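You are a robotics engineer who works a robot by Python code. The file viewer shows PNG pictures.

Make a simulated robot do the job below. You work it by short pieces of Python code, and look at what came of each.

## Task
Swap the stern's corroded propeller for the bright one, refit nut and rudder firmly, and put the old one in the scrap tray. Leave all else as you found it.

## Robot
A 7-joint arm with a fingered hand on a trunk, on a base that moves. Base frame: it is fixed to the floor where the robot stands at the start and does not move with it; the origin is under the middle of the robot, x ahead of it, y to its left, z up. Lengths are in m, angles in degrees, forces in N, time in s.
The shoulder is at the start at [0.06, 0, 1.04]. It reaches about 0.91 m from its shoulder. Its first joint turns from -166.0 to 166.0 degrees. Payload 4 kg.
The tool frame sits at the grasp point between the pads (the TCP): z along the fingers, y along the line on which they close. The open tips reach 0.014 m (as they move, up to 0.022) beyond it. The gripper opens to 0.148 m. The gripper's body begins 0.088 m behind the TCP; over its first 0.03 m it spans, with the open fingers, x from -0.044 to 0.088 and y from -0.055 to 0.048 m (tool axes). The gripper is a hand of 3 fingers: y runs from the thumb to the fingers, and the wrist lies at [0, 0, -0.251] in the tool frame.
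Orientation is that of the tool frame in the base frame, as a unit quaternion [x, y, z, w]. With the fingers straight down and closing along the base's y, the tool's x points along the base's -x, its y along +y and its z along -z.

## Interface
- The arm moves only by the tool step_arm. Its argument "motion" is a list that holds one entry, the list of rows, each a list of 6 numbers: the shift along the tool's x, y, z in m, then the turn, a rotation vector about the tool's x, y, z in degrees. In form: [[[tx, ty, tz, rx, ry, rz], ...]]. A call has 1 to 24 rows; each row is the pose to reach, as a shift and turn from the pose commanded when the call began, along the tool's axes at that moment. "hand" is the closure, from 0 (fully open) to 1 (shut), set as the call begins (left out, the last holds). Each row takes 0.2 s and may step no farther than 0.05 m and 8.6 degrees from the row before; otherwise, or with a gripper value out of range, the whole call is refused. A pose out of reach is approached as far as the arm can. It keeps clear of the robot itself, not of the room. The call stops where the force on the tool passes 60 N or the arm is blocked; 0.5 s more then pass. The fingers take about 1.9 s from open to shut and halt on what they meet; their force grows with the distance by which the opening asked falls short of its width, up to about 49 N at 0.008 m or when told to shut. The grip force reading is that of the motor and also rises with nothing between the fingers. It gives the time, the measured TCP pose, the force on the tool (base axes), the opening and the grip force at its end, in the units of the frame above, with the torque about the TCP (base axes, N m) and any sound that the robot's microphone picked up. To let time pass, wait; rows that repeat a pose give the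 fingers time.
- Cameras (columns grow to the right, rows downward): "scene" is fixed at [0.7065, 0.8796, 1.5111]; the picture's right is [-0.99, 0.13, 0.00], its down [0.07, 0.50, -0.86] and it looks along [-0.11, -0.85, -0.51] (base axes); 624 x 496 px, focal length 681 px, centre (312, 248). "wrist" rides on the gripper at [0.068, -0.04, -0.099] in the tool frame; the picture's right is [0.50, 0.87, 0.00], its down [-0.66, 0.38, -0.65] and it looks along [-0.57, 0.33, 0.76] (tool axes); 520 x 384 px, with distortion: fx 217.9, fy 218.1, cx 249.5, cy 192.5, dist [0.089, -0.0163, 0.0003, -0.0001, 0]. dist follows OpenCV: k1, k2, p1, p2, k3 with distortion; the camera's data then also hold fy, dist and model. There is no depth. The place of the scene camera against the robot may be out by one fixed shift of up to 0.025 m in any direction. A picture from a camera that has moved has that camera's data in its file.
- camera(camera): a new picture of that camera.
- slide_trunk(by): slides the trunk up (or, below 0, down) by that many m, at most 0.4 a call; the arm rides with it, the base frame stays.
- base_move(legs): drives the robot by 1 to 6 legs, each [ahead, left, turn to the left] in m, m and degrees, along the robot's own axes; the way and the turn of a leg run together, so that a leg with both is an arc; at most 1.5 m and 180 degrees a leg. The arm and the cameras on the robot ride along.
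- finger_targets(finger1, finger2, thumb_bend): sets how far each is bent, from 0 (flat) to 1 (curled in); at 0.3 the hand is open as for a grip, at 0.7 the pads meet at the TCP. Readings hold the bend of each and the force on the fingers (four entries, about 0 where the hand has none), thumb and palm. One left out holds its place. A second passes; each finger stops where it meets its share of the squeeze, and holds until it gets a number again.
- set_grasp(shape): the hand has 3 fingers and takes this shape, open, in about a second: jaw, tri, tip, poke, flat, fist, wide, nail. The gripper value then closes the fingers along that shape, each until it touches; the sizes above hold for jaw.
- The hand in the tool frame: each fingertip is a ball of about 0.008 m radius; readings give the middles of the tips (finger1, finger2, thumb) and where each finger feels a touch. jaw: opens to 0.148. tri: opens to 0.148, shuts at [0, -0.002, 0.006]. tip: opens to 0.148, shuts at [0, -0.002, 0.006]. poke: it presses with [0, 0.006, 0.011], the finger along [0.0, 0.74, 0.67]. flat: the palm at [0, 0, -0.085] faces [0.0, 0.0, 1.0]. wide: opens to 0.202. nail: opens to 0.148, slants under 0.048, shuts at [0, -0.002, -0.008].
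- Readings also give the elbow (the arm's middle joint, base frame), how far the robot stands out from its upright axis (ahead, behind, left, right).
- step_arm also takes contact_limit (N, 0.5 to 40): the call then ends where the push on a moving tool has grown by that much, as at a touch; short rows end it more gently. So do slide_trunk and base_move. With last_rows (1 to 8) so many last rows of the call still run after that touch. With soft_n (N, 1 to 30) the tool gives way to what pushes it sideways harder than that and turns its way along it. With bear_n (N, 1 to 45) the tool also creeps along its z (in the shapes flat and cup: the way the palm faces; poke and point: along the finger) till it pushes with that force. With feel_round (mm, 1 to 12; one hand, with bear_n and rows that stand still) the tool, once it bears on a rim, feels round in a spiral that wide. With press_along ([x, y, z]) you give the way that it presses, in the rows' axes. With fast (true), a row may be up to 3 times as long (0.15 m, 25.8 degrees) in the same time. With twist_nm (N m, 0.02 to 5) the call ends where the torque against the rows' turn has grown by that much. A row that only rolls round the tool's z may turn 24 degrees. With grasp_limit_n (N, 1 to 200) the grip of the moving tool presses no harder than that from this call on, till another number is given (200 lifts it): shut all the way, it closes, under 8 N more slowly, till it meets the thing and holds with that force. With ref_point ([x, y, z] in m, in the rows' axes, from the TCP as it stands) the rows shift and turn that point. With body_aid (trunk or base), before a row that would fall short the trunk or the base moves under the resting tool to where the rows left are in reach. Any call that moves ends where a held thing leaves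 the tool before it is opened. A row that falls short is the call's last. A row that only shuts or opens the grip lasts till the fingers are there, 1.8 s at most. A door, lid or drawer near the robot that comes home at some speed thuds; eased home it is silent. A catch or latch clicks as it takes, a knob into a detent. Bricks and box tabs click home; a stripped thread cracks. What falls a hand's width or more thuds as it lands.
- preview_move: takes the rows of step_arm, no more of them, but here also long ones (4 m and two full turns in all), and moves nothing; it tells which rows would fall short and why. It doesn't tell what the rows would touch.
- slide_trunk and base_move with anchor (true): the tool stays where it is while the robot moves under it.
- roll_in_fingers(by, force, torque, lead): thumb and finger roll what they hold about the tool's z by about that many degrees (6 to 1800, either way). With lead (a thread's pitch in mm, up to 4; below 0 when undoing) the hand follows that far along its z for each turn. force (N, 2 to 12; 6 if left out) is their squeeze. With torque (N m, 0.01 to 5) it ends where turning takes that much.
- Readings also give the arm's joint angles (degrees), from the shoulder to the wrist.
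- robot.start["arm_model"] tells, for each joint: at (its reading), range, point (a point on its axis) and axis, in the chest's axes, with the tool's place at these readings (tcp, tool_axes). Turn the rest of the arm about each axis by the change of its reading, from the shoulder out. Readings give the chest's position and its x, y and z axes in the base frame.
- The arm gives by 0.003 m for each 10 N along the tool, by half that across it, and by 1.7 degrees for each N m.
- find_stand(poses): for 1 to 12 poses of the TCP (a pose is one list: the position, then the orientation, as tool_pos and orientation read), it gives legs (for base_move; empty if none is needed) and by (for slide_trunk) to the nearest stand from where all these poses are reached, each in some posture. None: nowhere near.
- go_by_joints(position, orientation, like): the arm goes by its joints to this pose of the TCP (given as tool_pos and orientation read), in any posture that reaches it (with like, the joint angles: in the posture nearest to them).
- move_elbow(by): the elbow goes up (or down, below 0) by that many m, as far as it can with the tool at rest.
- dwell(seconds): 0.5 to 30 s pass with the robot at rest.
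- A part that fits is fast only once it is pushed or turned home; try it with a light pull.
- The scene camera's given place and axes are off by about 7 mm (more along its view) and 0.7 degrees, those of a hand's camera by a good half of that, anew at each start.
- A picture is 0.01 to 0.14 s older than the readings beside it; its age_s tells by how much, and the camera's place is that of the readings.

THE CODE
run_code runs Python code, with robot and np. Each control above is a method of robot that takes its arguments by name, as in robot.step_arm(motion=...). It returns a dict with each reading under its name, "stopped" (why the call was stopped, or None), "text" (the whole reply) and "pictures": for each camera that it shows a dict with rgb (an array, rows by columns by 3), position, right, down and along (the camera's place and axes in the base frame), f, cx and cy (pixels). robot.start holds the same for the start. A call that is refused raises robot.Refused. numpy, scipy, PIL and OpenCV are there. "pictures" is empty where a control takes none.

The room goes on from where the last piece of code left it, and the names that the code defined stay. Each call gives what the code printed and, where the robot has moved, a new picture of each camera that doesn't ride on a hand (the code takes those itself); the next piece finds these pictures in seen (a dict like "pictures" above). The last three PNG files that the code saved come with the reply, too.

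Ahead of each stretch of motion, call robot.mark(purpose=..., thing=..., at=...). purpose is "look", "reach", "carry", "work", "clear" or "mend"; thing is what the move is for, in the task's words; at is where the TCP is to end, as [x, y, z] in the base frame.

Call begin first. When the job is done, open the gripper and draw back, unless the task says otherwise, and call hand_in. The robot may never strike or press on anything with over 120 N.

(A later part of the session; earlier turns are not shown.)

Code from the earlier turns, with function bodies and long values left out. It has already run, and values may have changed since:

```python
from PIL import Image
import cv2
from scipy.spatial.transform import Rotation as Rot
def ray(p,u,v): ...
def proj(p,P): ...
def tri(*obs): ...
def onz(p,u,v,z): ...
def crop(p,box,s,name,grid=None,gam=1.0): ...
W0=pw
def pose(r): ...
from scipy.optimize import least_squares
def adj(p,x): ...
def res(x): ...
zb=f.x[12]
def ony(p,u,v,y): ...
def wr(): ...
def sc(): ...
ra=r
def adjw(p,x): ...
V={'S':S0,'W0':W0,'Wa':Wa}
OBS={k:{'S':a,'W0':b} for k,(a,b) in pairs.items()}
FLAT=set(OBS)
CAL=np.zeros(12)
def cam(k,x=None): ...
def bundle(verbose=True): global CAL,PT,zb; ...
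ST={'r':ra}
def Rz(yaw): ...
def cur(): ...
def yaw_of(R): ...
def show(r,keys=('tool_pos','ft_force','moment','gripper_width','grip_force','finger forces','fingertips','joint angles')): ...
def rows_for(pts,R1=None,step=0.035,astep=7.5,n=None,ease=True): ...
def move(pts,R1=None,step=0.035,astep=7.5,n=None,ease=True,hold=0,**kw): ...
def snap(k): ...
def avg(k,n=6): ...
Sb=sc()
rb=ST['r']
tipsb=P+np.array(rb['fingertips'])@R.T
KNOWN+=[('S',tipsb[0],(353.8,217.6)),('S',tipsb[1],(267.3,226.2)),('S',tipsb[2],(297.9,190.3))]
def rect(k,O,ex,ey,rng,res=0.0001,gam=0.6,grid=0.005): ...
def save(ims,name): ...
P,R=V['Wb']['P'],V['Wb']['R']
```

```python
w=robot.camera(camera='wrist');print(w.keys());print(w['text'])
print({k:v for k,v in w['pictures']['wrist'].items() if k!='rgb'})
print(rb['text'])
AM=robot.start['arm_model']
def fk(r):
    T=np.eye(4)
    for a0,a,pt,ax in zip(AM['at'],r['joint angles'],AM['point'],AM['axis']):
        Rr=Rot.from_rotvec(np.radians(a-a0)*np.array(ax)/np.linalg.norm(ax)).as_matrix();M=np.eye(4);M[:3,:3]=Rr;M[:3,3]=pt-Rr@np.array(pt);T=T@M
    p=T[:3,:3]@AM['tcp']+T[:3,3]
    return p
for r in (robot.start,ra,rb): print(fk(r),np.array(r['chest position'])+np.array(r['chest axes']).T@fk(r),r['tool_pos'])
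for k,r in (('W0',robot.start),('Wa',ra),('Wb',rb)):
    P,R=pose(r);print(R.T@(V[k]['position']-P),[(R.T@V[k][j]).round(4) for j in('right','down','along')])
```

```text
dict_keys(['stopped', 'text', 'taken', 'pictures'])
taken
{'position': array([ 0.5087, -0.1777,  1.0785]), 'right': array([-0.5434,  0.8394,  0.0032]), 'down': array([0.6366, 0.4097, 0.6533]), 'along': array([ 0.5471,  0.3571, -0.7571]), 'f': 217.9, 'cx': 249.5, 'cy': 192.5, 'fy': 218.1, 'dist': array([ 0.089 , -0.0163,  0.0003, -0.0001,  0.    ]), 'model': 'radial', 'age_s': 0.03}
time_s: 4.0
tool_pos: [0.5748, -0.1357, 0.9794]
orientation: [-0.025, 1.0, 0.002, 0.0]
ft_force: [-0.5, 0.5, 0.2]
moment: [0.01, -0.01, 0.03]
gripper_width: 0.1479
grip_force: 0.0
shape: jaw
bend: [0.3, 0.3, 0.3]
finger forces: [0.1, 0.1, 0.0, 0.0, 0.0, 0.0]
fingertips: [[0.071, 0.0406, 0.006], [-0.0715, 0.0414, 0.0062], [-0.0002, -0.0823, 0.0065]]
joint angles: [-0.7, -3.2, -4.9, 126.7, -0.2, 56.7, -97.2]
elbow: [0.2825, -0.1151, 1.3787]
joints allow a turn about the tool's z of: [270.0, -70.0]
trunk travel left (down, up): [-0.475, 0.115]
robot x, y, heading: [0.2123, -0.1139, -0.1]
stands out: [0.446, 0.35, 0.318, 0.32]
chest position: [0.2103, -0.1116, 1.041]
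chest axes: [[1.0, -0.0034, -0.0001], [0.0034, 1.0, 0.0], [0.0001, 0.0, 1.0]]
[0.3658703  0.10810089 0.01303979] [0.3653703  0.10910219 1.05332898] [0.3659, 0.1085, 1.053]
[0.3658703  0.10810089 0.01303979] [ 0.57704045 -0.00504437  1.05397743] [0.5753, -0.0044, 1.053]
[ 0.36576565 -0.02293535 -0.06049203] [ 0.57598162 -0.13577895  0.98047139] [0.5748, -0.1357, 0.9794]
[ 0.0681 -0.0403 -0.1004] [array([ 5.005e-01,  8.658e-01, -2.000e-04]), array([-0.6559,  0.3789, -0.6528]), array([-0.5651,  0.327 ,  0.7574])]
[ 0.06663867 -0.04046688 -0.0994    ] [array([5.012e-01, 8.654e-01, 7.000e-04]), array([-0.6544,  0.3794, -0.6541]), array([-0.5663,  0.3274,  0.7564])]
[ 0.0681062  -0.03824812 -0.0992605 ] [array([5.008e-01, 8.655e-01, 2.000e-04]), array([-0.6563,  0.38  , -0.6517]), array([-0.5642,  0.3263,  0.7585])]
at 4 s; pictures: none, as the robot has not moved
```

```python
MP=np.array([0.0678,-0.0396,-0.0993]);MC=np.c_[[0.5007,0.8656,0],[-0.6555,0.3793,-0.653],[-0.5652,0.327,0.7574]]
U,_,Vt=np.linalg.svd(MC);MC=U@Vt
def setpose(k,r):
    p=V[k];P,R=pose(r);C=np.c_[p['right'],p['down'],p['along']]
    R2=Rot.from_matrix(C@MC.T);Rm=Rot.concatenate([R2,Rot.from_matrix(R)]).mean(weights=[2,1]).as_matrix()
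    p['P']=(P+np.array(p['position'])-Rm@MP)/2;p['R']=Rm;p['d']=np.zeros(6)
setpose('W0',robot.start);setpose('Wa',ra);setpose('Wb',rb)
def snap(k,n=4):
    V[k]=wr();setpose(k,ST['r']);avg(k,n);return V[k]
def tp(k,d=None):
    p=V[k];d=p['d'] if d is None else d
    return p['P']+d[:3],Rot.from_rotvec(d[3:]).as_matrix()@p['R']
def wcam(P,R,x=None,base=None):
    x=CAL if x is None else x
    q=dict(W0 if base is None else base);C=R@MC@Rot.from_rotvec(x[9:12]).as_matrix()
    q['position']=P+R@(MP+MC@x[6:9]);q['right'],q['down'],q['along']=C.T;return q
def cam(k,x=None,d=None):
    x=CAL if x is None else x
    if k[0]=='S': return adj(V[k],x[:6])
    return wcam(*tp(k,d),x,V[k])
def tcam(k): return wcam(np.zeros(3),np.eye(3),None,V[k])
AZ=np.radians([30,150,270]);UF=np.c_[np.cos(AZ),np.sin(AZ),[0,0,0]];WF=np.c_[-np.sin(AZ),np.cos(AZ),[0,0,0]];DR=np.array([-.0004,.0004,.0001])
FT=np.array(robot.start['fingertips'])
CAPS={'W0':[(454.7,215.3),(445.8,239.8),(534.6,210.2),(540,233)],'Wa':[(281.7,188.3),(275.3,211.3),(358,183.6),(365.2,205.2)],'Wb':[(277.3,196),(272,216),(342.6,190.4),(349.3,209)]}
TIPS={'W0':[(542.7,245),(437,253),(461,206.5)],'Wa':[(370,216),(269.3,223.2),(309,183.3)],'Wb':[(353.8,217.6),(267.3,226.2),(297.9,190.3)]}
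G=np.array([.07,-.04,.009,.08,-.012,.008,0.006])
OBS['stern FR']={'Wb':(196.5,163),'S':(206.3,333.5)};FLAT.add('stern FR')
def bundle(verbose=True):
    global CAL,PT,zb,G
    names=list(OBS);views=[k for k in V if k[0]!='S' and (k in CAPS or any(k in o for o in OBS.values()))]
    X0=[]
    for k in names:
        o=OBS[k]
        X0.append(tri(*[(cam(v),*uv) for v,uv in o.items()])[0] if len(o)>1 else onz(cam(list(o)[0]),*list(o.values())[0],.727))
    nv=len(views);o0=20+6*nv
    def res(x,det=False):
        g=x[13:20];ds={k:x[20+6*i:26+6*i] for i,k in enumerate(views)}
        cs={k:cam(k,x,ds[k]) for k in views};cs['S']=cam('S',x);r=[];D={}
        cap=lambda f,j,s:(g[3*j]+DR[f]*(.6,.9)[j])*UF[f]+np.array([0,0,g[3*j+1]])+s*g[3*j+2]*WF[f]
        for k in CAPS:
            P,R=tp(k,ds[k])
            X=np.array([cap(1,0,-1),cap(1,1,-1),cap(0,0,1),cap(0,1,1)])
            e=(proj(cs['S'],P+X@R.T)-CAPS[k]).ravel();r+=list(e/.4);D['cap',k]=e.round(1)
            T=FT.copy();T[:,2]=g[6]
            e=(proj(cs['S'],P+T@R.T)-TIPS[k]).ravel();r+=list(e/.6);D['tip',k]=e.round(1)
        c=wcam(np.zeros(3),np.eye(3),x)
        e=(proj(c,np.array([cap(2,1,1),cap(0,1,-1),cap(0,0,-1),cap(2,0,1)]))-[(101.7,110.7),(421.2,113.3),(436.8,171.3),(95.5,168)]).ravel()
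        r+=list(e/np.array([.8]*6+[3,3]));D['cap','w']=e.round(1)
        e=(proj(c,np.array([FT[1],cap(1,1,0),cap(1,0,0)]))-[(254.0,250),(254.5,263),(255.6,298)]).ravel();r+=list(e/np.array([.4,3]*3));D['tip','w']=e.round(1)
        r.append((g[6]-.006)/.001)
        for i,k in enumerate(names):
            X=x[o0+3*i:o0+3+3*i]
            for v,uv in OBS[k].items():
                e=proj(cs[v],X)[0]-uv;r+=list(e/.45);D[k,v]=e.round(1)
            if k in FLAT: r.append((X[2]-x[12])/.0005)
        for k in views: r+=list(ds[k][:3]/.0005)+list(ds[k][3:]/.001)
        r+=list(x[:3]/.015)+list(x[3:6]/.008)+list(x[6:9]/.003)+list(x[9:12]/.006)
        return D if det else np.array(r)
    f=least_squares(res,np.r_[CAL,zb,G,np.concatenate([V[k]['d'] for k in views]),np.concatenate(X0)],loss='soft_l1',f_scale=2,x_scale=.01,max_nfev=40)
    CAL=f.x[:12];zb=f.x[12];G=f.x[13:20];PT={k:f.x[o0+3*i:o0+3+3*i] for i,k in enumerate(names)}
    for i,k in enumerate(views): V[k]['d']=f.x[20+6*i:26+6*i]
    sd=np.sqrt(np.diag(np.linalg.inv(f.jac.T@f.jac)))
    print('CAL',CAL.round(4),'zb',zb.round(4),'cost',round(f.cost,1),'sd',sd[6:13].round(4),'G',G.round(4))
    D=res(f.x,True)
    if verbose:
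        print({k:v.tolist() for k,v in D.items() if k[0] in('cap','tip')})
        for i,k in enumerate(names): print(k,PT[k].round(4),sd[o0+3*i:o0+3+3*i].round(4),{v:D[k,v].tolist() for v in OBS[k]})
np.set_printoptions(suppress=True,linewidth=200)
bundle()
```

```text
CAL [-0.0048  0.0044 -0.0077 -0.0013 -0.0051 -0.0066 -0.0042  0.0013 -0.0047 -0.0089  0.     -0.0096] zb 0.7295 cost 46.7 sd [0.0003 0.0008 0.0011 0.0027 0.002  0.0016 0.0014] G [ 0.0659 -0.0456  0.0073  0.0776 -0.0138  0.0068  0.0063]
{('cap', 'W0'): [0.1, 0.3, -0.1, 0.2, 0.2, -0.2, 0.1, -0.1], ('tip', 'W0'): [-1.0, -0.6, 1.0, -0.5, -0.7, -0.2], ('cap', 'Wa'): [0.1, 0.1, -0.1, -0.1, -0.0, 0.1, 0.0, 0.1], ('tip', 'Wa'): [-0.7, 0.3, 1.0, -0.1, 0.2, 0.0], ('cap', 'Wb'): [0.1, 0.0, 0.0, -0.1, 0.2, -0.2, 0.1, -0.3], ('tip', 'Wb'): [-0.8, 0.4, 0.4, 0.2, 0.2, 0.2], ('cap', 'w'): [0.5, -0.4, 0.0, 0.2, -0.4, 0.1, -2.2, -0.3], ('tip', 'w'): [0.2, 0.4, -0.0, 6.3, -0.1, 8.9]}
stern NL [0.6131 0.0259 0.7299] [0.0009 0.001  0.0015] {'S': [-0.1, 0.5], 'W0': [-0.1, -0.3], 'Wa': [-0.0, 0.1], 'Wb': [-0.1, -0.2]}
stern FL [0.7545 0.0319 0.7298] [0.0011 0.0013 0.0015] {'S': [-0.1, 0.4], 'W0': [-0.3, -0.4]}
stern NR [ 0.6219 -0.1456  0.7298] [0.0009 0.0011 0.0015] {'S': [-0.1, 0.3], 'W0': [0.3, 0.1], 'Wa': [-0.1, -0.1], 'Wb': [-0.3, -0.2]}
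parts NL [ 0.5759 -0.2042  0.7292] [0.0009 0.0012 0.0015] {'S': [0.0, -0.4], 'W0': [-0.2, 0.2], 'Wb': [0.3, 0.0]}
parts FL [ 0.7672 -0.1954  0.7287] [0.0013 0.0014 0.0015] {'S': [0.5, -1.3], 'W0': [-0.1, 0.4], 'Wb': [0.2, 0.5]}
keel a [0.5661 0.1111 0.7298] [0.0009 0.001  0.0014] {'S': [-0.1, 0.4], 'W0': [-0.1, -0.2], 'Wa': [-0.2, -0.1], 'Wb': [0.1, -0.1]}
keel b [0.6482 0.115  0.7298] [0.001  0.0011 0.0015] {'S': [-0.4, 0.4], 'W0': [-0.2, -0.3], 'Wa': [-0.4, 0.0], 'Wb': [0.7, -0.3]}
fr [0.732  0.139  0.7283] [0.0011 0.0012 0.0016] {'S': [0.1, -0.9], 'W0': [-0.1, 0.1], 'Wa': [0.1, 0.4], 'Wb': [0.6, 0.6]}
parts FR [ 0.7726 -0.3262  0.7295] [0.0015 0.0019 0.0015] {'Wa': [0.0, 0.0]}
transomL [0.7133 0.0045 0.9239] [0.0009 0.0009 0.0014] {'S': [0.3, 0.2], 'Wa': [-0.2, 0.2]}
sockL [ 0.6842 -0.046   0.9112] [0.0008 0.0007 0.0013] {'S': [-0.5, -0.4], 'Wa': [0.2, -0.1], 'Wb': [0.1, -0.2]}
rudroot [ 0.6835 -0.0552  0.9157] [0.0008 0.0007 0.0013] {'S': [-0.2, 0.2], 'Wa': [-0.2, -0.3], 'Wb': [0.2, 0.3]}
rail2 [ 0.6323 -0.2126  0.7302] [0.0012 0.0013 0.0021] {'W0': [-0.2, 0.2], 'Wa': [0.5, -0.2], 'Wb': [-0.3, -0.0]}
sockR [ 0.6852 -0.066   0.9111] [0.0012 0.0008 0.0017] {'Wa': [0.1, -0.1], 'Wb': [-0.1, 0.1]}
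sockRb [ 0.6952 -0.0655  0.9108] [0.0013 0.0008 0.0017] {'Wa': [0.2, -0.2], 'Wb': [-0.2, 0.2]}
sockLb [ 0.6937 -0.0449  0.911 ] [0.0013 0.0009 0.0017] {'Wa': [-0.0, 0.0], 'Wb': [0.0, -0.0]}
newhole [ 0.6816 -0.2582  0.7476] [0.0016 0.0015 0.0029] {'Wa': [0.1, -0.1], 'Wb': [-0.1, 0.1]}
nuttip [ 0.6384 -0.058   0.8731] [0.0008 0.0009 0.0013] {'S': [-0.2, -0.1], 'Wb': [0.1, -0.1]}
stern FR [ 0.7628 -0.1392  0.7298] [0.0012 0.0013 0.0015] {'Wb': [-0.2, -0.1], 'S': [0.0, 0.4]}
at 4 s; pictures: none, as the robot has not moved
```

```python
YAW=2.75
EX=np.array([np.cos(np.radians(YAW)),np.sin(np.radians(YAW)),0]);EY=np.array([-EX[1],EX[0],0]);EZ=np.array([0,0,1.])
root=np.array([0.6847,-0.056,0.9])
def onplane(k,uv,O,n):
    o,d=ray(cam(k),*uv);return o+d*((np.array(O)-o)@n)/(d@n)
for uv in [(285,265.5),(285.5,284),(246.5,268.8),(248,287.5),(241.5,289.5),(275,287.5),(269.3,296),(281.3,295)]: print(uv,(onplane('S',uv,root,EY)).round(4))
tipc=root-0.0635*EX
save([rect(k,tipc,EY,EZ,(-.015,.015,-.03,.03),gam=.5) for k in('Wa','Wb')],'a.png')
save([rect(k,root,EX,EZ,(-.085,.02,-.09,.03),res=.00017,gam=.6) for k in('S','Wb')],'b.png')
save([rect('Wb',[.62,-.24,.733],EX,EY,(-.06,.16,-.1,.05),res=.0002,gam=.9,grid=.01)],'c.png')
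```

```text
(285, 265.5) [ 0.6202 -0.0591  0.9151]
(285.5, 284) [ 0.6202 -0.0591  0.8789]
(246.5, 268.8) [ 0.683  -0.0561  0.9163]
(248, 287.5) [ 0.6825 -0.0561  0.8799]
(241.5, 289.5) [ 0.6934 -0.0556  0.8773]
(275, 287.5) [ 0.638  -0.0582  0.8742]
(269.3, 296) [ 0.6481 -0.0578  0.8584]
(281.3, 295) [ 0.6279 -0.0587  0.8578]
at 4 s; pictures: a.png, b.png, c.png
```

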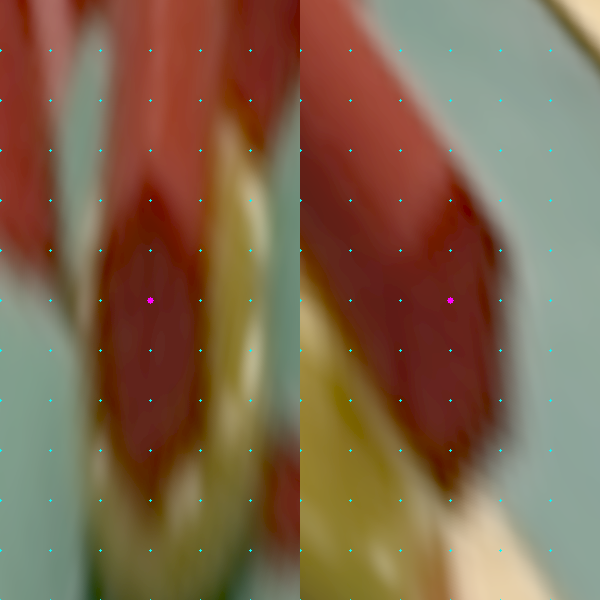

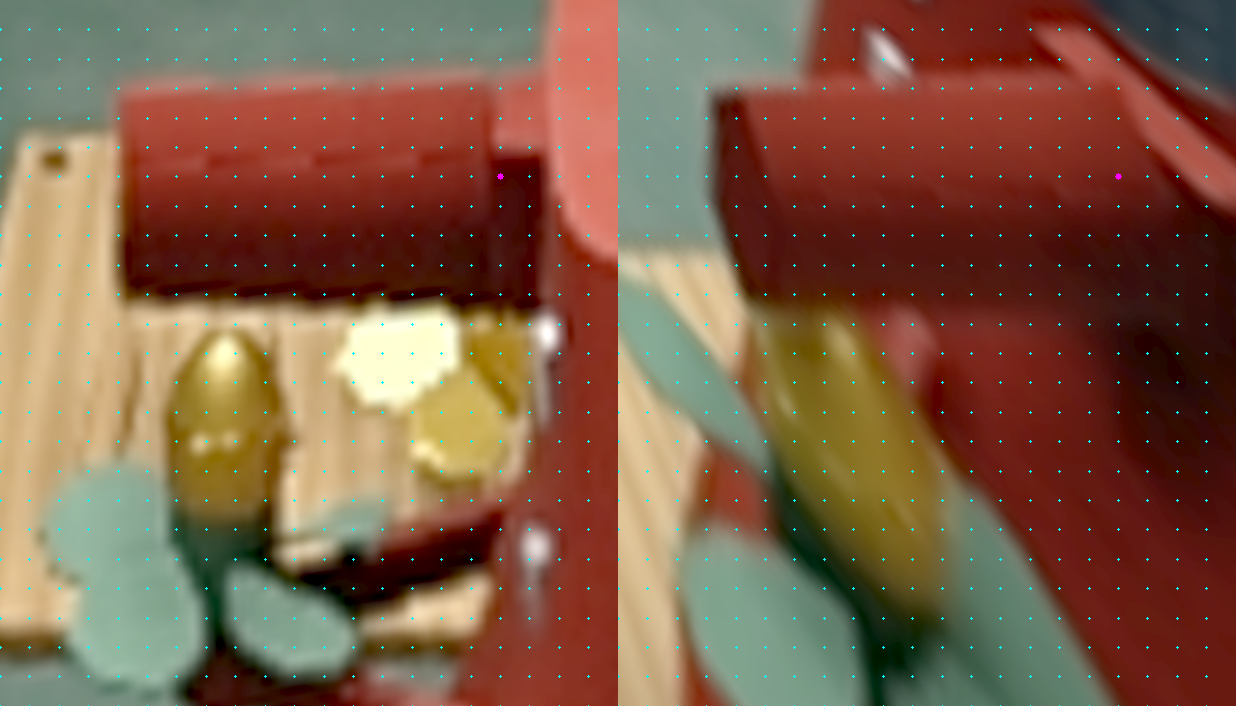

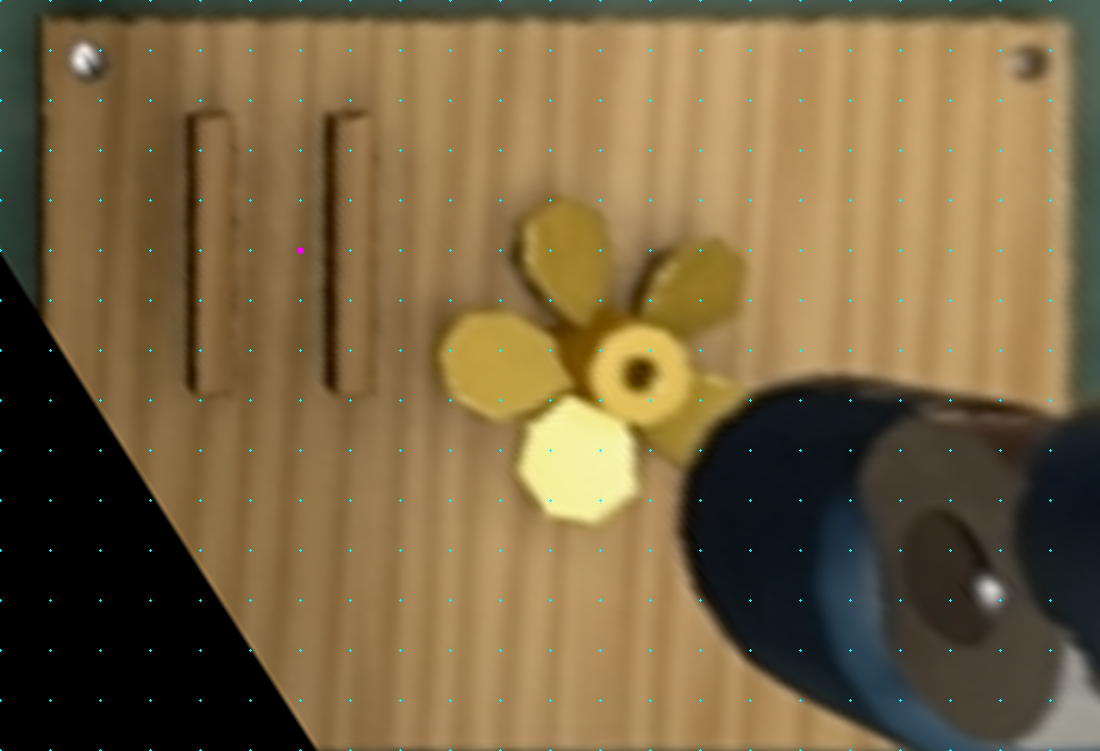

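```python
S=cam('S')
print('wall',onz(S,375,455,0),onz(S,560,433,0),'table corner',onz(S,299.5,245,.72),onz(S,36,270,.72))
def Rside(tilt=90,yaw=YAW,sw=0):
    return Rot.from_euler('z',yaw,degrees=True).as_matrix()@Rot.from_euler('x',tilt,degrees=True).as_matrix()@np.diag([-1.,1,-1])@Rot.from_euler('y',sw,degrees=True).as_matrix()
print(Rside())
def prev(seq):
    P0,R0=cur()
    rows=[list(map(float,np.r_[R0.T@(np.array(p)-P0),Rot.from_matrix(R0.T@R).as_rotvec(degrees=True)])) for p,R in seq]
    print(robot.preview_move(motion=[rows])['text'])
prev([([.62,-.14,.95],Rside(45)),([.655,-.125,.915],Rside(85)),([.659,-.066,.913],Rside(92)),([.62,-.068,.913],Rside(92)),([.61,-.17,.87],Rside(45)),([.616,-.22,.76],Rside(0))])
def fkq(q):
    T=np.eye(4);pts=[]
    for a0,a,pt,ax in zip(AM['at'],q,AM['point'],AM['axis']):
        pts.append(T[:3,:3]@pt+T[:3,3])
        Rr=Rot.from_rotvec(np.radians(a-a0)*np.array(ax)/np.linalg.norm(ax)).as_matrix();M=np.eye(4);M[:3,:3]=Rr;M[:3,3]=pt-Rr@np.array(pt);T=T@M
    c=np.array(ST['r']['chest position'])
    return c+T[:3,:3]@AM['tcp']+T[:3,3],T[:3,:3]@np.array(AM['tool_axes']).T,c+np.array(pts)
def ik(P,R,q0):
    q0=np.array(q0,float)
    def e(q):
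        p,Rr,_=fkq(q);return np.r_[(p-P)*1000,Rot.from_matrix(Rr.T@R).as_rotvec(degrees=True)*3,(q-q0)*.01]
    lo,hi=np.array(AM['range']).T
    f=least_squares(e,np.clip(q0,lo+.1,hi-.1),bounds=(lo,hi));return f.x,np.abs(f.fun[:6]).max()
q=ST['r']['joint angles']
for p,R in [([.62,-.14,.95],Rside(45)),([.655,-.125,.915],Rside(85)),([.659,-.066,.913],Rside(92)),([.62,-.068,.913],Rside(92))]:
    q,e=ik(np.array(p),R,q);print(q.round(0),round(e,2),fkq(q)[2][[3,5]].round(3).tolist())
```

```text
wall [ 0.3425 -0.4647 -0.    ] [-0.2197 -0.4709  0.    ] table corner [ 0.5513 -0.4554  0.72  ] [ 1.1275 -0.431   0.72  ]
[[-0.99884839 -0.         -0.04797813]
 [-0.04797813  0.          0.99884839]
 [ 0.          1.         -0.        ]]
every row is in reach
fingertips at the last pose, as now bent (base frame): [[0.544, -0.183, 0.755], [0.686, -0.176, 0.755], [0.621, -0.303, 0.755]]
[  28.   23.   -2.  114.   38.   76. -144.] 0.0 [[0.414, -0.191, 1.337], [0.628, -0.317, 1.127]]
[  40.   55.    8.   98.   51.   97. -155.] 0.0 [[0.501, -0.297, 1.206], [0.667, -0.374, 0.937]]
[  37.   58.   12.  102.   56.   95. -157.] 0.0 [[0.518, -0.288, 1.19], [0.671, -0.316, 0.904]]
[  39.   55.   11.  110.   54.   93. -162.] 0.0 [[0.505, -0.294, 1.203], [0.632, -0.318, 0.904]]
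at 4 s; pictures: scene
```

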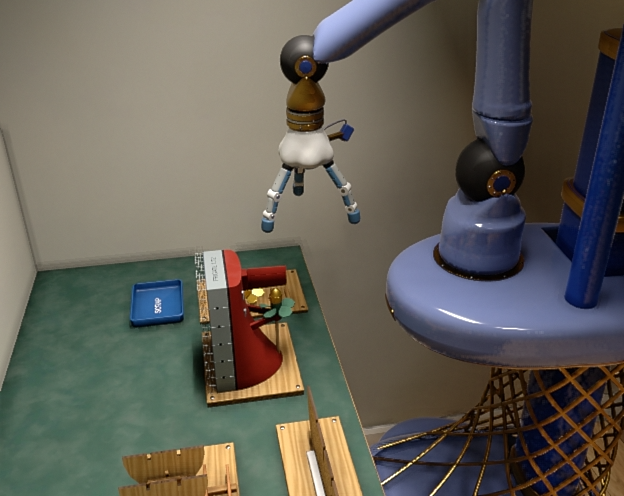

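```python
robot.mark(purpose='reach',thing='rudder',at=[0.648,-0.120,0.916])
move([[0.612,-0.133,0.948],[0.648,-0.120,0.916]],Rside(90),hand=0.43)
print(ST['r']['elbow'],ST['r']['bend'])
snap('Wc');crop(V['Wc'],(0,0,520,384),2.5,'a.png',20,0.7)
Sc=sc();crop(Sc,(200,170,330,330),7,'b.png',10,0.7)
```

```text
t 7.5 stopped: None yaw -43.62 z-axis [-0.0481  0.9988 -0.0028]
  tool_pos [0.6499, -0.1209, 0.916]; ft_force [0.2, 0.4, 0.7]; moment [-0.02, 0.0, 0.01]; gripper_width 0.0842; grip_force 0.0; finger forces [0.0, 0.1, 0.0, 0.1, 0.1, 0.0]; fingertips [[0.0432, 0.0253, 0.0058], [-0.0427, 0.025, 0.0059], [0.0001, -0.0498, 0.0058]]; joint angles [39.9, 57.3, 8.7, 98.4, 52.2, 99.6, -155.9]
  >> joints allow a turn about the tool's z of: [330.0, -90.0]
[0.5044, -0.3039, 1.1917] [0.47, 0.47, 0.47]
at 7 s; pictures: scene, a.png, b.png
```

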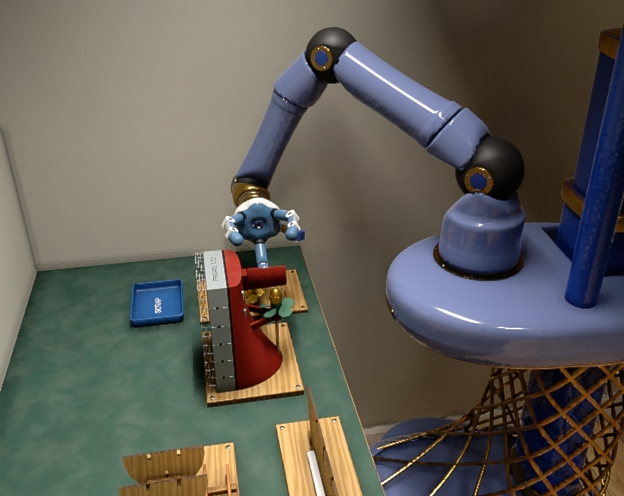

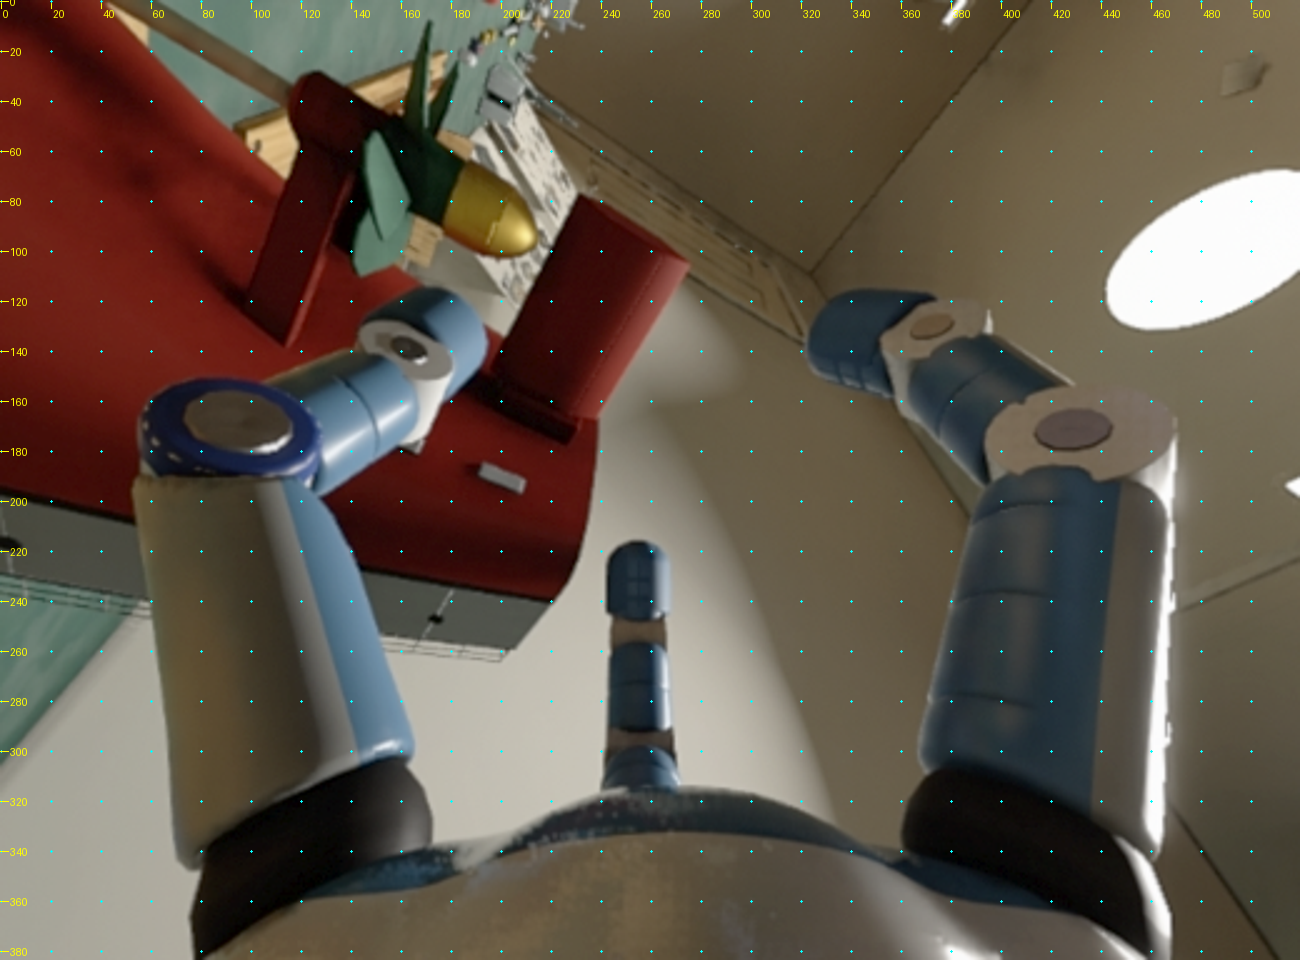

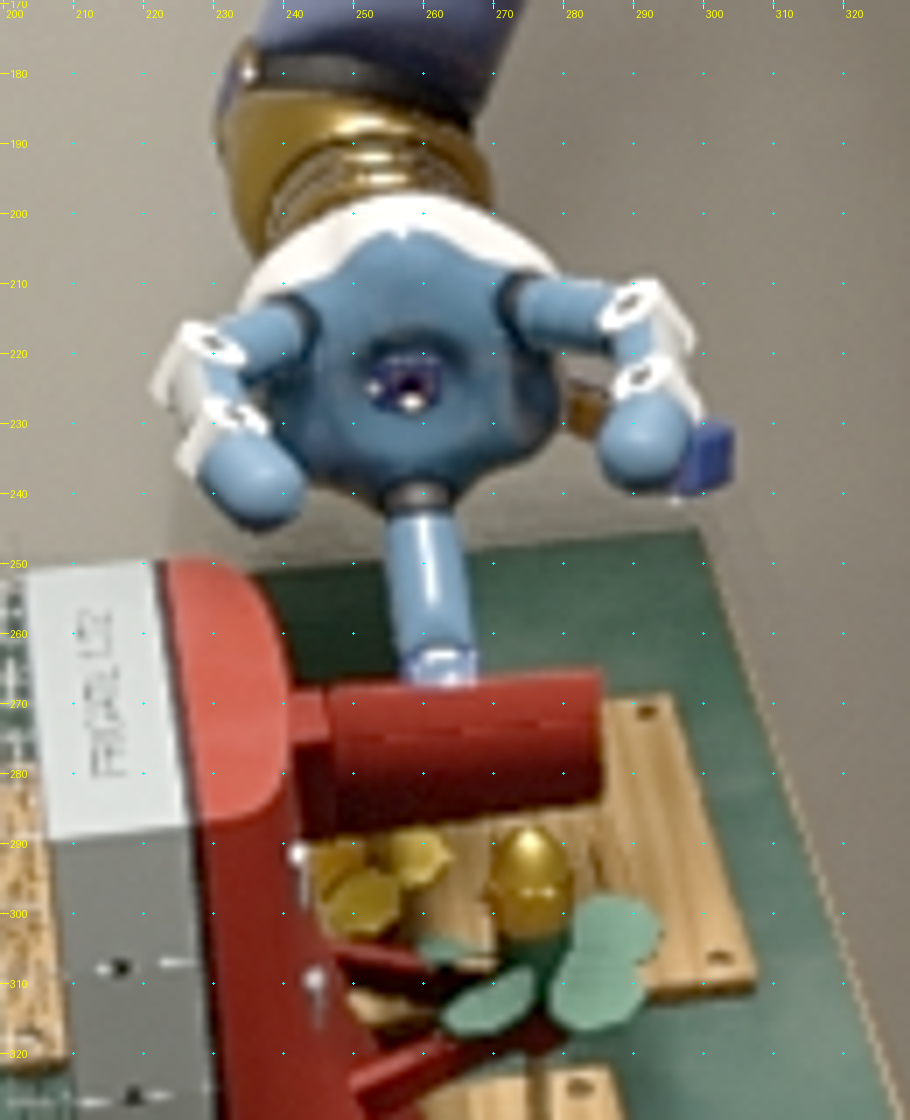

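```python
crop(V['Wc'],(105,0,285,190),6,'a.png',10,0.55)
save([rect(k,root,EX,EZ,(-.085,.04,-.10,.04),res=.00013,gam=.5) for k in('Wc',)],'b.png')
save([rect(k,[0.6847,-0.056,0.924],EX,EY,(-.01,.09,-.08,.08),res=.0002,gam=.8) for k in('Wa','S')],'c.png')
```

```text
at 7 s; pictures: a.png, b.png, c.png
```

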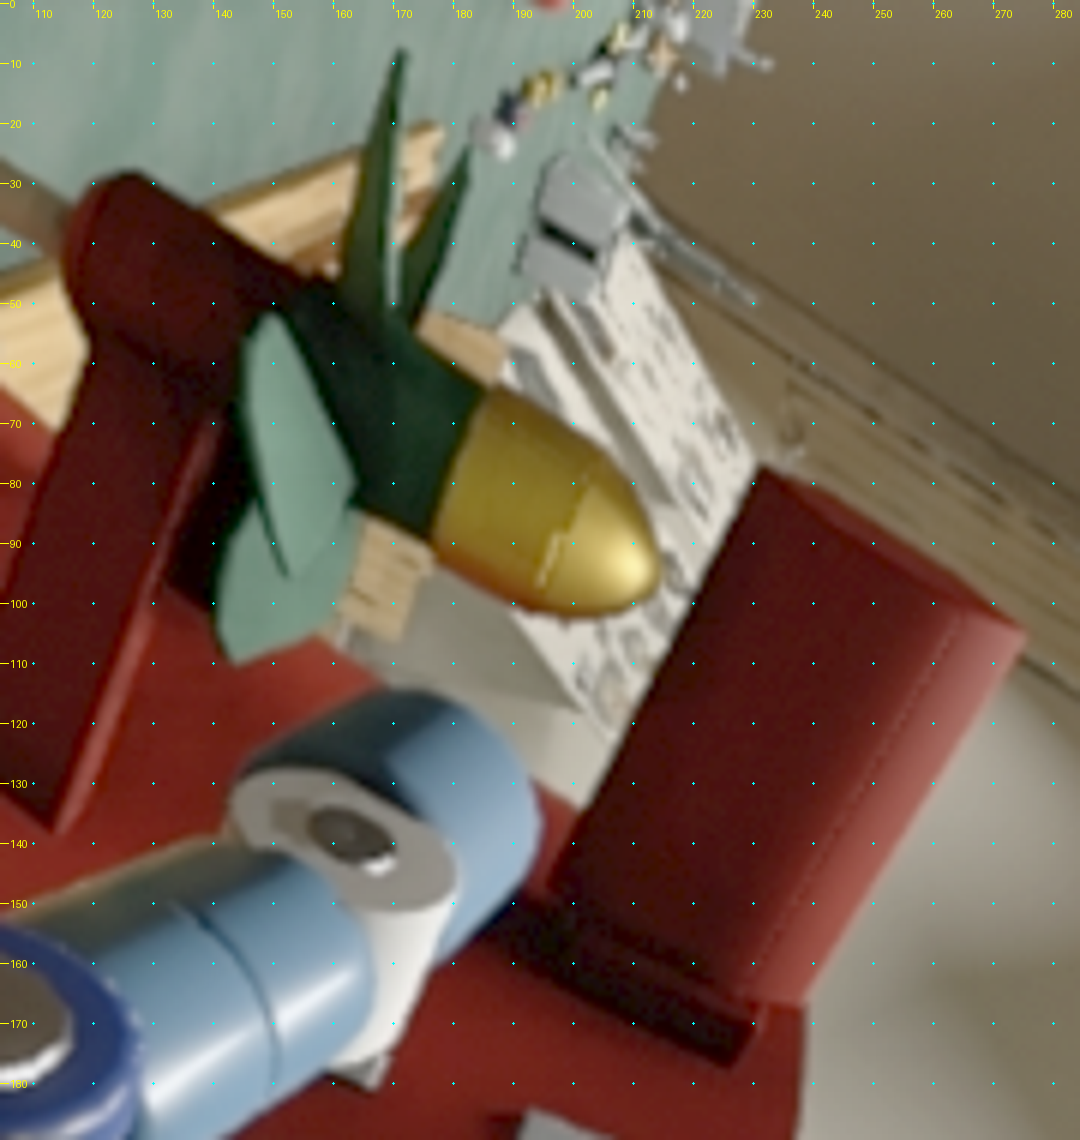

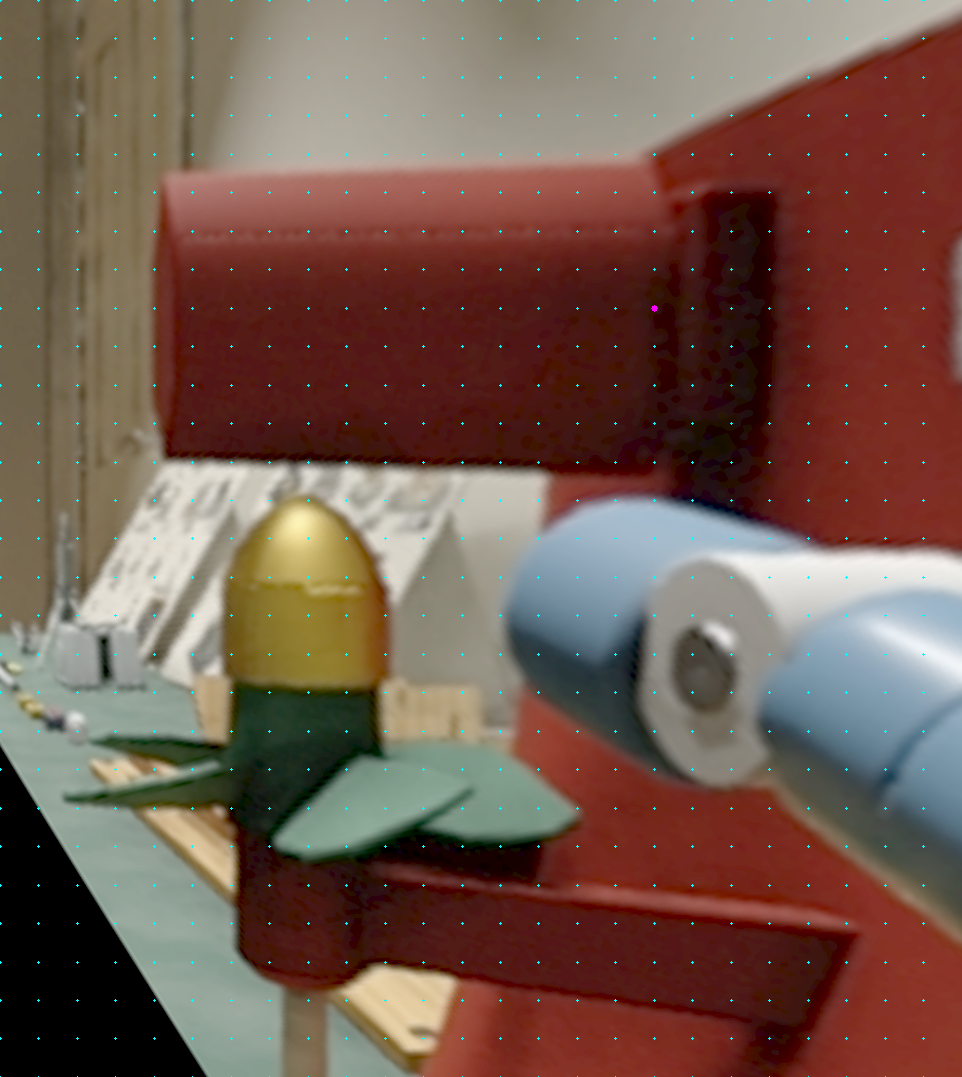

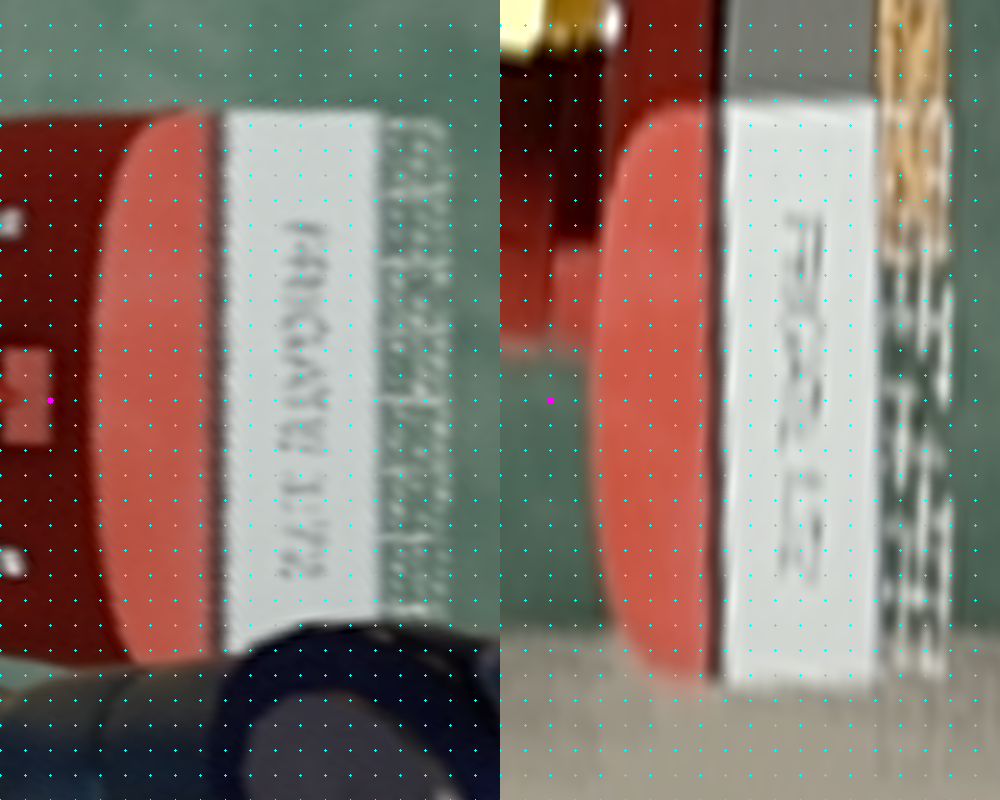

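```python
OBS['rudroot']={'S':(246.5,268.6),'Wa':(177,155.5),'Wb':(258.3,234.5),'Wc':(238.3,167)}
OBS['rudtipT']={'S':(285,265.2),'Wc':(275.3,105),'Wa':(192.7,109.5)}
OBS['rudtipB']={'Wb':(285,181.2),'Wc':(231.3,77),'Wa':(194.8,97.3)}
OBS['nuttip']={'S':(275,287.8),'Wb':(276.4,188),'Wc':(213.8,96.8)}
OBS['transomR']={'Wb':(201,240),'Wc':(220,239.5),'S':(222.7,249.5)}
OBS['transomL']['Wb']=(283,265.3)
OBS['deckR']={'Wb':(191.5,254.5),'Wc':(203,259),'S':(203,250.7)}
bundle()
robot.mark(purpose='reach',thing='rudder',at=[0.662,-0.062,0.918])
r=show(robot.finger_targets(finger1=0.605,finger2=0.605))
snap('Wd');crop(V['Wd'],(0,0,520,384),2.5,'a.png',20,0.7)
Sd=sc();crop(Sd,(200,190,330,330),7,'b.png',10,0.7)
```

```text
CAL [-0.0055  0.0054 -0.0071 -0.0015 -0.0051 -0.0054 -0.0043  0.0017 -0.0049 -0.0083  0.0005 -0.0106] zb 0.7297 cost 73.3 sd [0.0003 0.0007 0.0008 0.0025 0.0018 0.0016 0.0009] G [ 0.0659 -0.046   0.0072  0.0776 -0.0142  0.0067  0.0059]
{('cap', 'W0'): [0.0, 0.3, -0.1, 0.2, 0.2, -0.2, 0.1, -0.0], ('tip', 'W0'): [-1.0, -0.6, 1.0, -0.5, -0.6, -0.2], ('cap', 'Wa'): [0.1, 0.1, -0.1, -0.1, -0.0, 0.1, -0.0, 0.1], ('tip', 'Wa'): [-0.8, 0.3, 1.0, -0.1, 0.3, 0.1], ('cap', 'Wb'): [0.1, 0.1, 0.1, -0.1, 0.2, -0.1, 0.1, -0.3], ('tip', 'Wb'): [-0.8, 0.5, 0.5, 0.2, 0.4, 0.3], ('cap', 'w'): [0.6, -0.6, 0.1, 0.4, -0.3, 0.2, -2.0, -0.5], ('tip', 'w'): [0.1, 0.0, -0.1, 6.2, -0.2, 8.8]}
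stern NL [0.6133 0.026  0.7301] [0.0009 0.0009 0.001 ] {'S': [-0.0, 0.5], 'W0': [-0.1, -0.3], 'Wa': [-0.0, 0.1], 'Wb': [-0.1, -0.2]}
stern FL [0.7549 0.0321 0.73  ] [0.0011 0.0012 0.001 ] {'S': [-0.0, 0.4], 'W0': [-0.3, -0.3]}
stern NR [ 0.6223 -0.1456  0.73  ] [0.0009 0.001  0.001 ] {'S': [-0.1, 0.3], 'W0': [0.3, 0.1], 'Wa': [-0.1, -0.1], 'Wb': [-0.3, -0.2]}
parts NL [ 0.5764 -0.2044  0.7294] [0.0009 0.0011 0.001 ] {'S': [0.1, -0.3], 'W0': [-0.2, 0.2], 'Wb': [0.2, 0.0]}
parts FL [ 0.7678 -0.1954  0.7289] [0.0012 0.0011 0.0011] {'S': [0.5, -1.2], 'W0': [-0.1, 0.4], 'Wb': [0.2, 0.5]}
keel a [0.5662 0.1111 0.73  ] [0.0009 0.0009 0.0009] {'S': [-0.1, 0.4], 'W0': [-0.1, -0.2], 'Wa': [-0.2, -0.1], 'Wb': [0.1, -0.1]}
keel b [0.6484 0.1151 0.73  ] [0.0009 0.001  0.0009] {'S': [-0.4, 0.4], 'W0': [-0.2, -0.3], 'Wa': [-0.4, -0.0], 'Wb': [0.7, -0.3]}
fr [0.7322 0.1392 0.7285] [0.001  0.0011 0.0011] {'S': [0.1, -0.9], 'W0': [-0.1, 0.1], 'Wa': [0.1, 0.4], 'Wb': [0.6, 0.6]}
parts FR [ 0.7735 -0.3262  0.7297] [0.0014 0.0017 0.001 ] {'Wa': [0.0, 0.0]}
transomL [0.7132 0.0049 0.924 ] [0.0008 0.0007 0.0009] {'S': [0.6, 0.5], 'Wa': [0.0, -0.1], 'Wb': [-0.5, 0.6]}
sockL [ 0.6846 -0.0459  0.9115] [0.0008 0.0006 0.0008] {'S': [-0.5, -0.4], 'Wa': [0.2, -0.1], 'Wb': [0.1, -0.2]}
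rudroot [ 0.6834 -0.0554  0.9186] [0.0007 0.0007 0.0007] {'S': [0.0, -0.6], 'Wa': [-0.9, -0.2], 'Wb': [0.3, 1.3], 'Wc': [-0.7, -0.7]}
rail2 [ 0.6328 -0.2127  0.7305] [0.0011 0.0011 0.0018] {'W0': [-0.1, 0.2], 'Wa': [0.5, -0.2], 'Wb': [-0.4, -0.0]}
sockR [ 0.6858 -0.0659  0.9112] [0.0012 0.0007 0.0013] {'Wa': [0.1, -0.1], 'Wb': [-0.1, 0.1]}
sockRb [ 0.6958 -0.0654  0.911 ] [0.0013 0.0007 0.0014] {'Wa': [0.2, -0.2], 'Wb': [-0.2, 0.2]}
sockLb [ 0.6942 -0.0447  0.9111] [0.0013 0.0008 0.0014] {'Wa': [0.0, -0.0], 'Wb': [-0.0, 0.0]}
newhole [ 0.6822 -0.2583  0.7478] [0.0015 0.0014 0.0027] {'Wa': [0.1, -0.1], 'Wb': [-0.1, 0.1]}
nuttip [ 0.6386 -0.0581  0.875 ] [0.0007 0.0008 0.0006] {'S': [-0.1, -0.4], 'Wb': [0.1, 0.2], 'Wc': [-0.1, -0.1]}
stern FR [ 0.7633 -0.1391  0.73  ] [0.0011 0.0012 0.001 ] {'Wb': [-0.2, -0.1], 'S': [0.1, 0.5]}
rudtipT [ 0.6205 -0.0579  0.9169] [0.0006 0.0008 0.0007] {'S': [0.1, -0.0], 'Wc': [0.0, -0.6], 'Wa': [-0.7, 0.8]}
rudtipB [ 0.6205 -0.0607  0.8804] [0.0006 0.0007 0.0006] {'Wb': [-0.4, -0.8], 'Wc': [0.2, 0.3], 'Wa': [0.9, 0.1]}
transomR [ 0.7207 -0.1119  0.9242] [0.0008 0.0007 0.0006] {'Wb': [0.9, -0.4], 'Wc': [0.0, 0.3], 'S': [-0.4, -0.3]}
deckR [ 0.7543 -0.11    0.9241] [0.0011 0.0008 0.0007] {'Wb': [0.3, -0.8], 'Wc': [0.8, 0.3], 'S': [-0.9, 0.6]}
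t 8.3 stopped: None yaw -54.97 z-axis [-0.0467  0.9989 -0.0027]
  tool_pos [0.6498, -0.1211, 0.9159]; ft_force [0.5, -0.8, -0.2]; moment [0.02, 0.03, 0.02]; gripper_width 0.0528; grip_force 0.0; finger forces [0.0, 0.1, 0.1, 0.1, 0.0, 0.1]; fingertips [[0.023, 0.0129, 0.0055], [-0.0226, 0.0131, 0.0066], [0.0001, -0.0498, 0.0058]]; joint angles [39.9, 57.1, 8.6, 98.5, 52.3, 99.5, -155.9]
  >> mean force: [0.07, 0.04, -0.06]
at 8 s; pictures: scene, a.png, b.png
```

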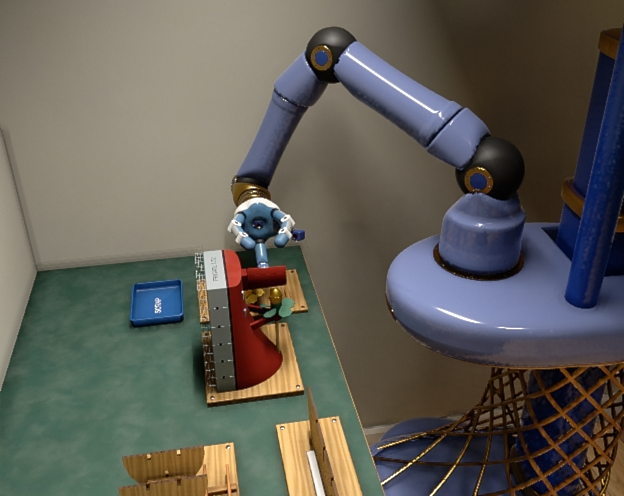

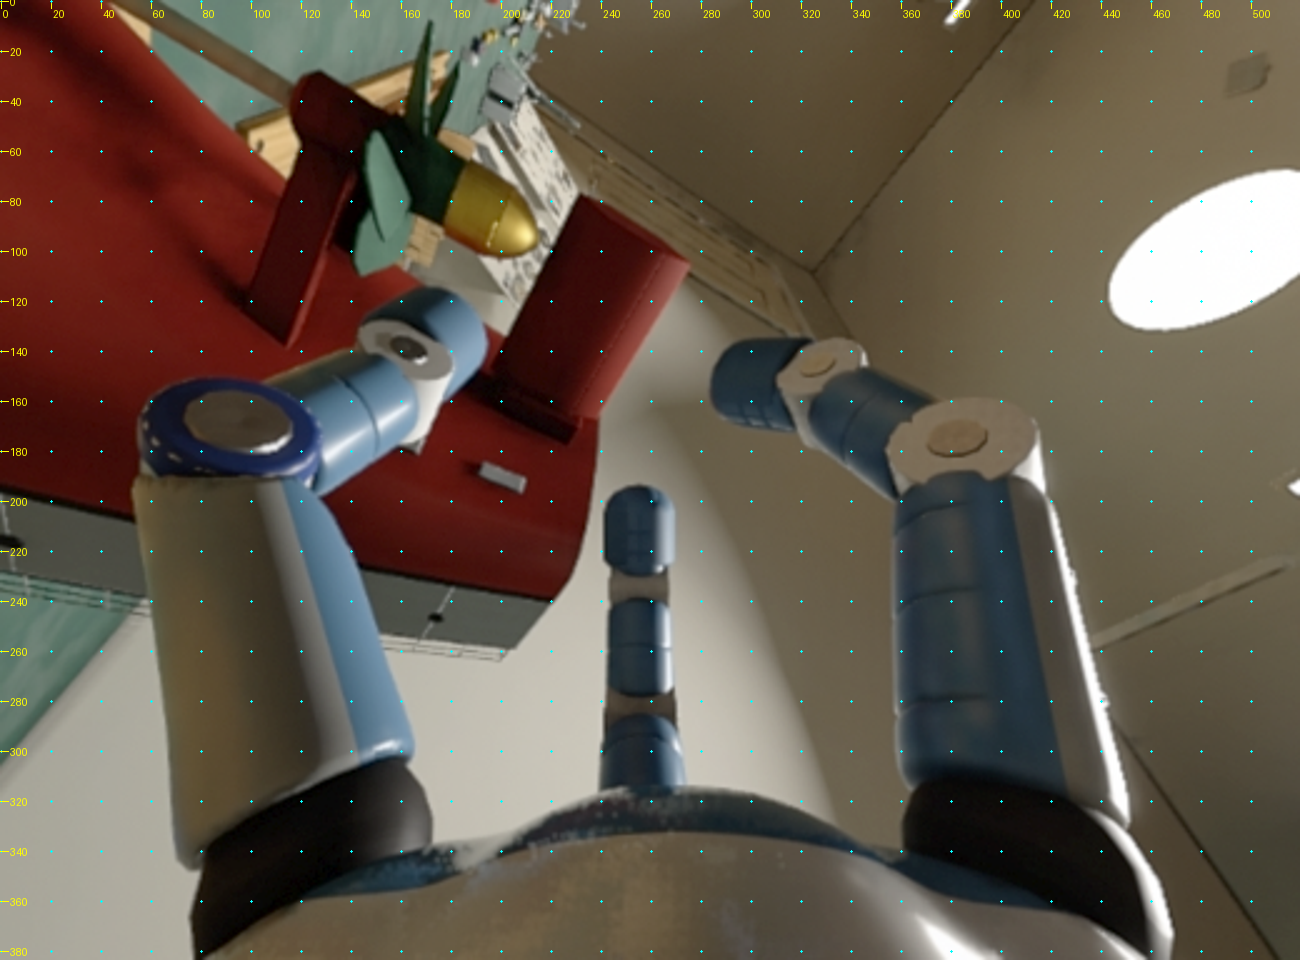

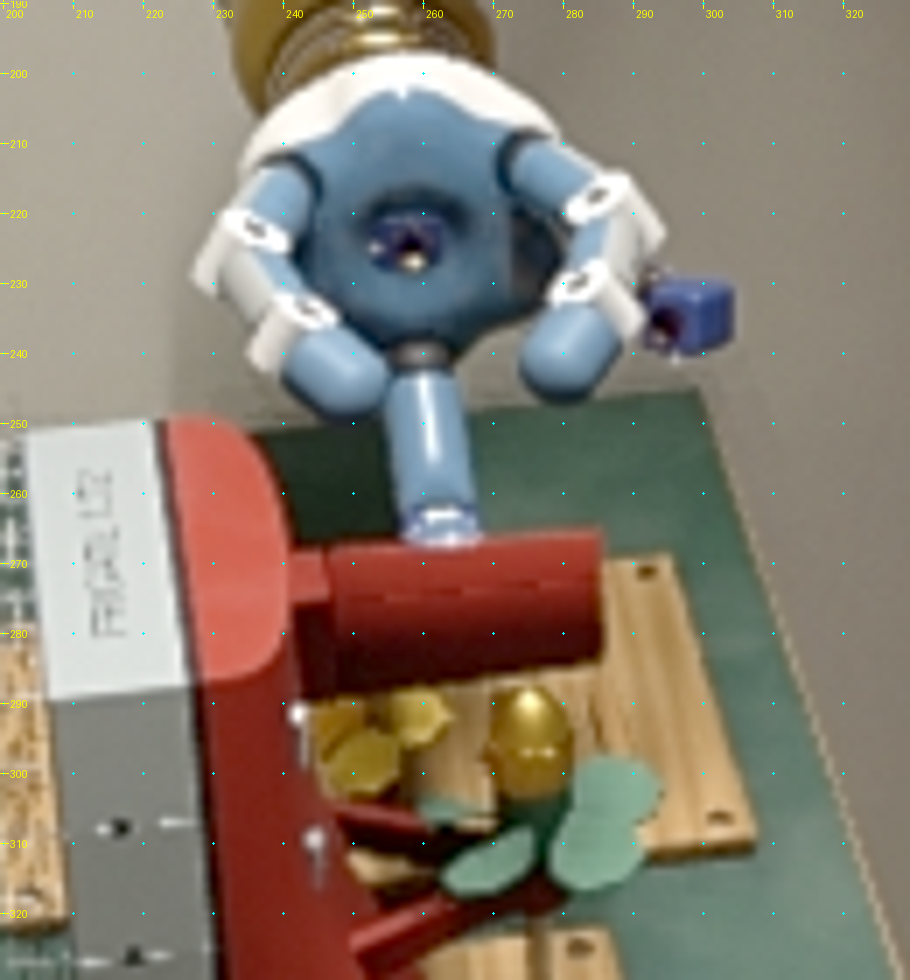

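```python
def capat(k,f,uv,s,h):
    o,d=ray(tcam(k),*uv);X=o+d*((s*h-o@WF[f])/(d@WF[f]));return round(X@UF[f],4),round(X[2],4)
print('f1',capat('Wd',0,(326.6,145),-1,.0067),capat('Wd',0,(382.7,174.5),-1,.0072))
print('th',capat('Wd',2,(162.7,138.7),1,.0067),capat('Wd',2,(95,168),1,.0085))
print(tp('Wc'),tp('Wd')[0],cur()[0])
root=np.array([0.6840,-0.0559,0.8985])
GR=root-0.024*EX-0.005*EY;GR[2]=0.9165
print(GR)
```

```text
f1 (np.float64(0.042), np.float64(-0.007)) (np.float64(0.0535), np.float64(-0.0395))
th (np.float64(0.0542), np.float64(-0.0142)) (np.float64(0.0651), np.float64(-0.0473))
(array([ 0.64873468, -0.12041662,  0.91531045]), array([[-0.99887322,  0.0033596 , -0.04733917],
       [-0.04733472,  0.00139261,  0.99887811],
       [ 0.00342176,  0.99999339, -0.00123201]])) [ 0.64909291 -0.12076873  0.91607402] [ 0.6498 -0.1211  0.9159]
[ 0.66026753 -0.06204572  0.9165    ]
at 8 s; pictures: none, as the robot has not moved
```

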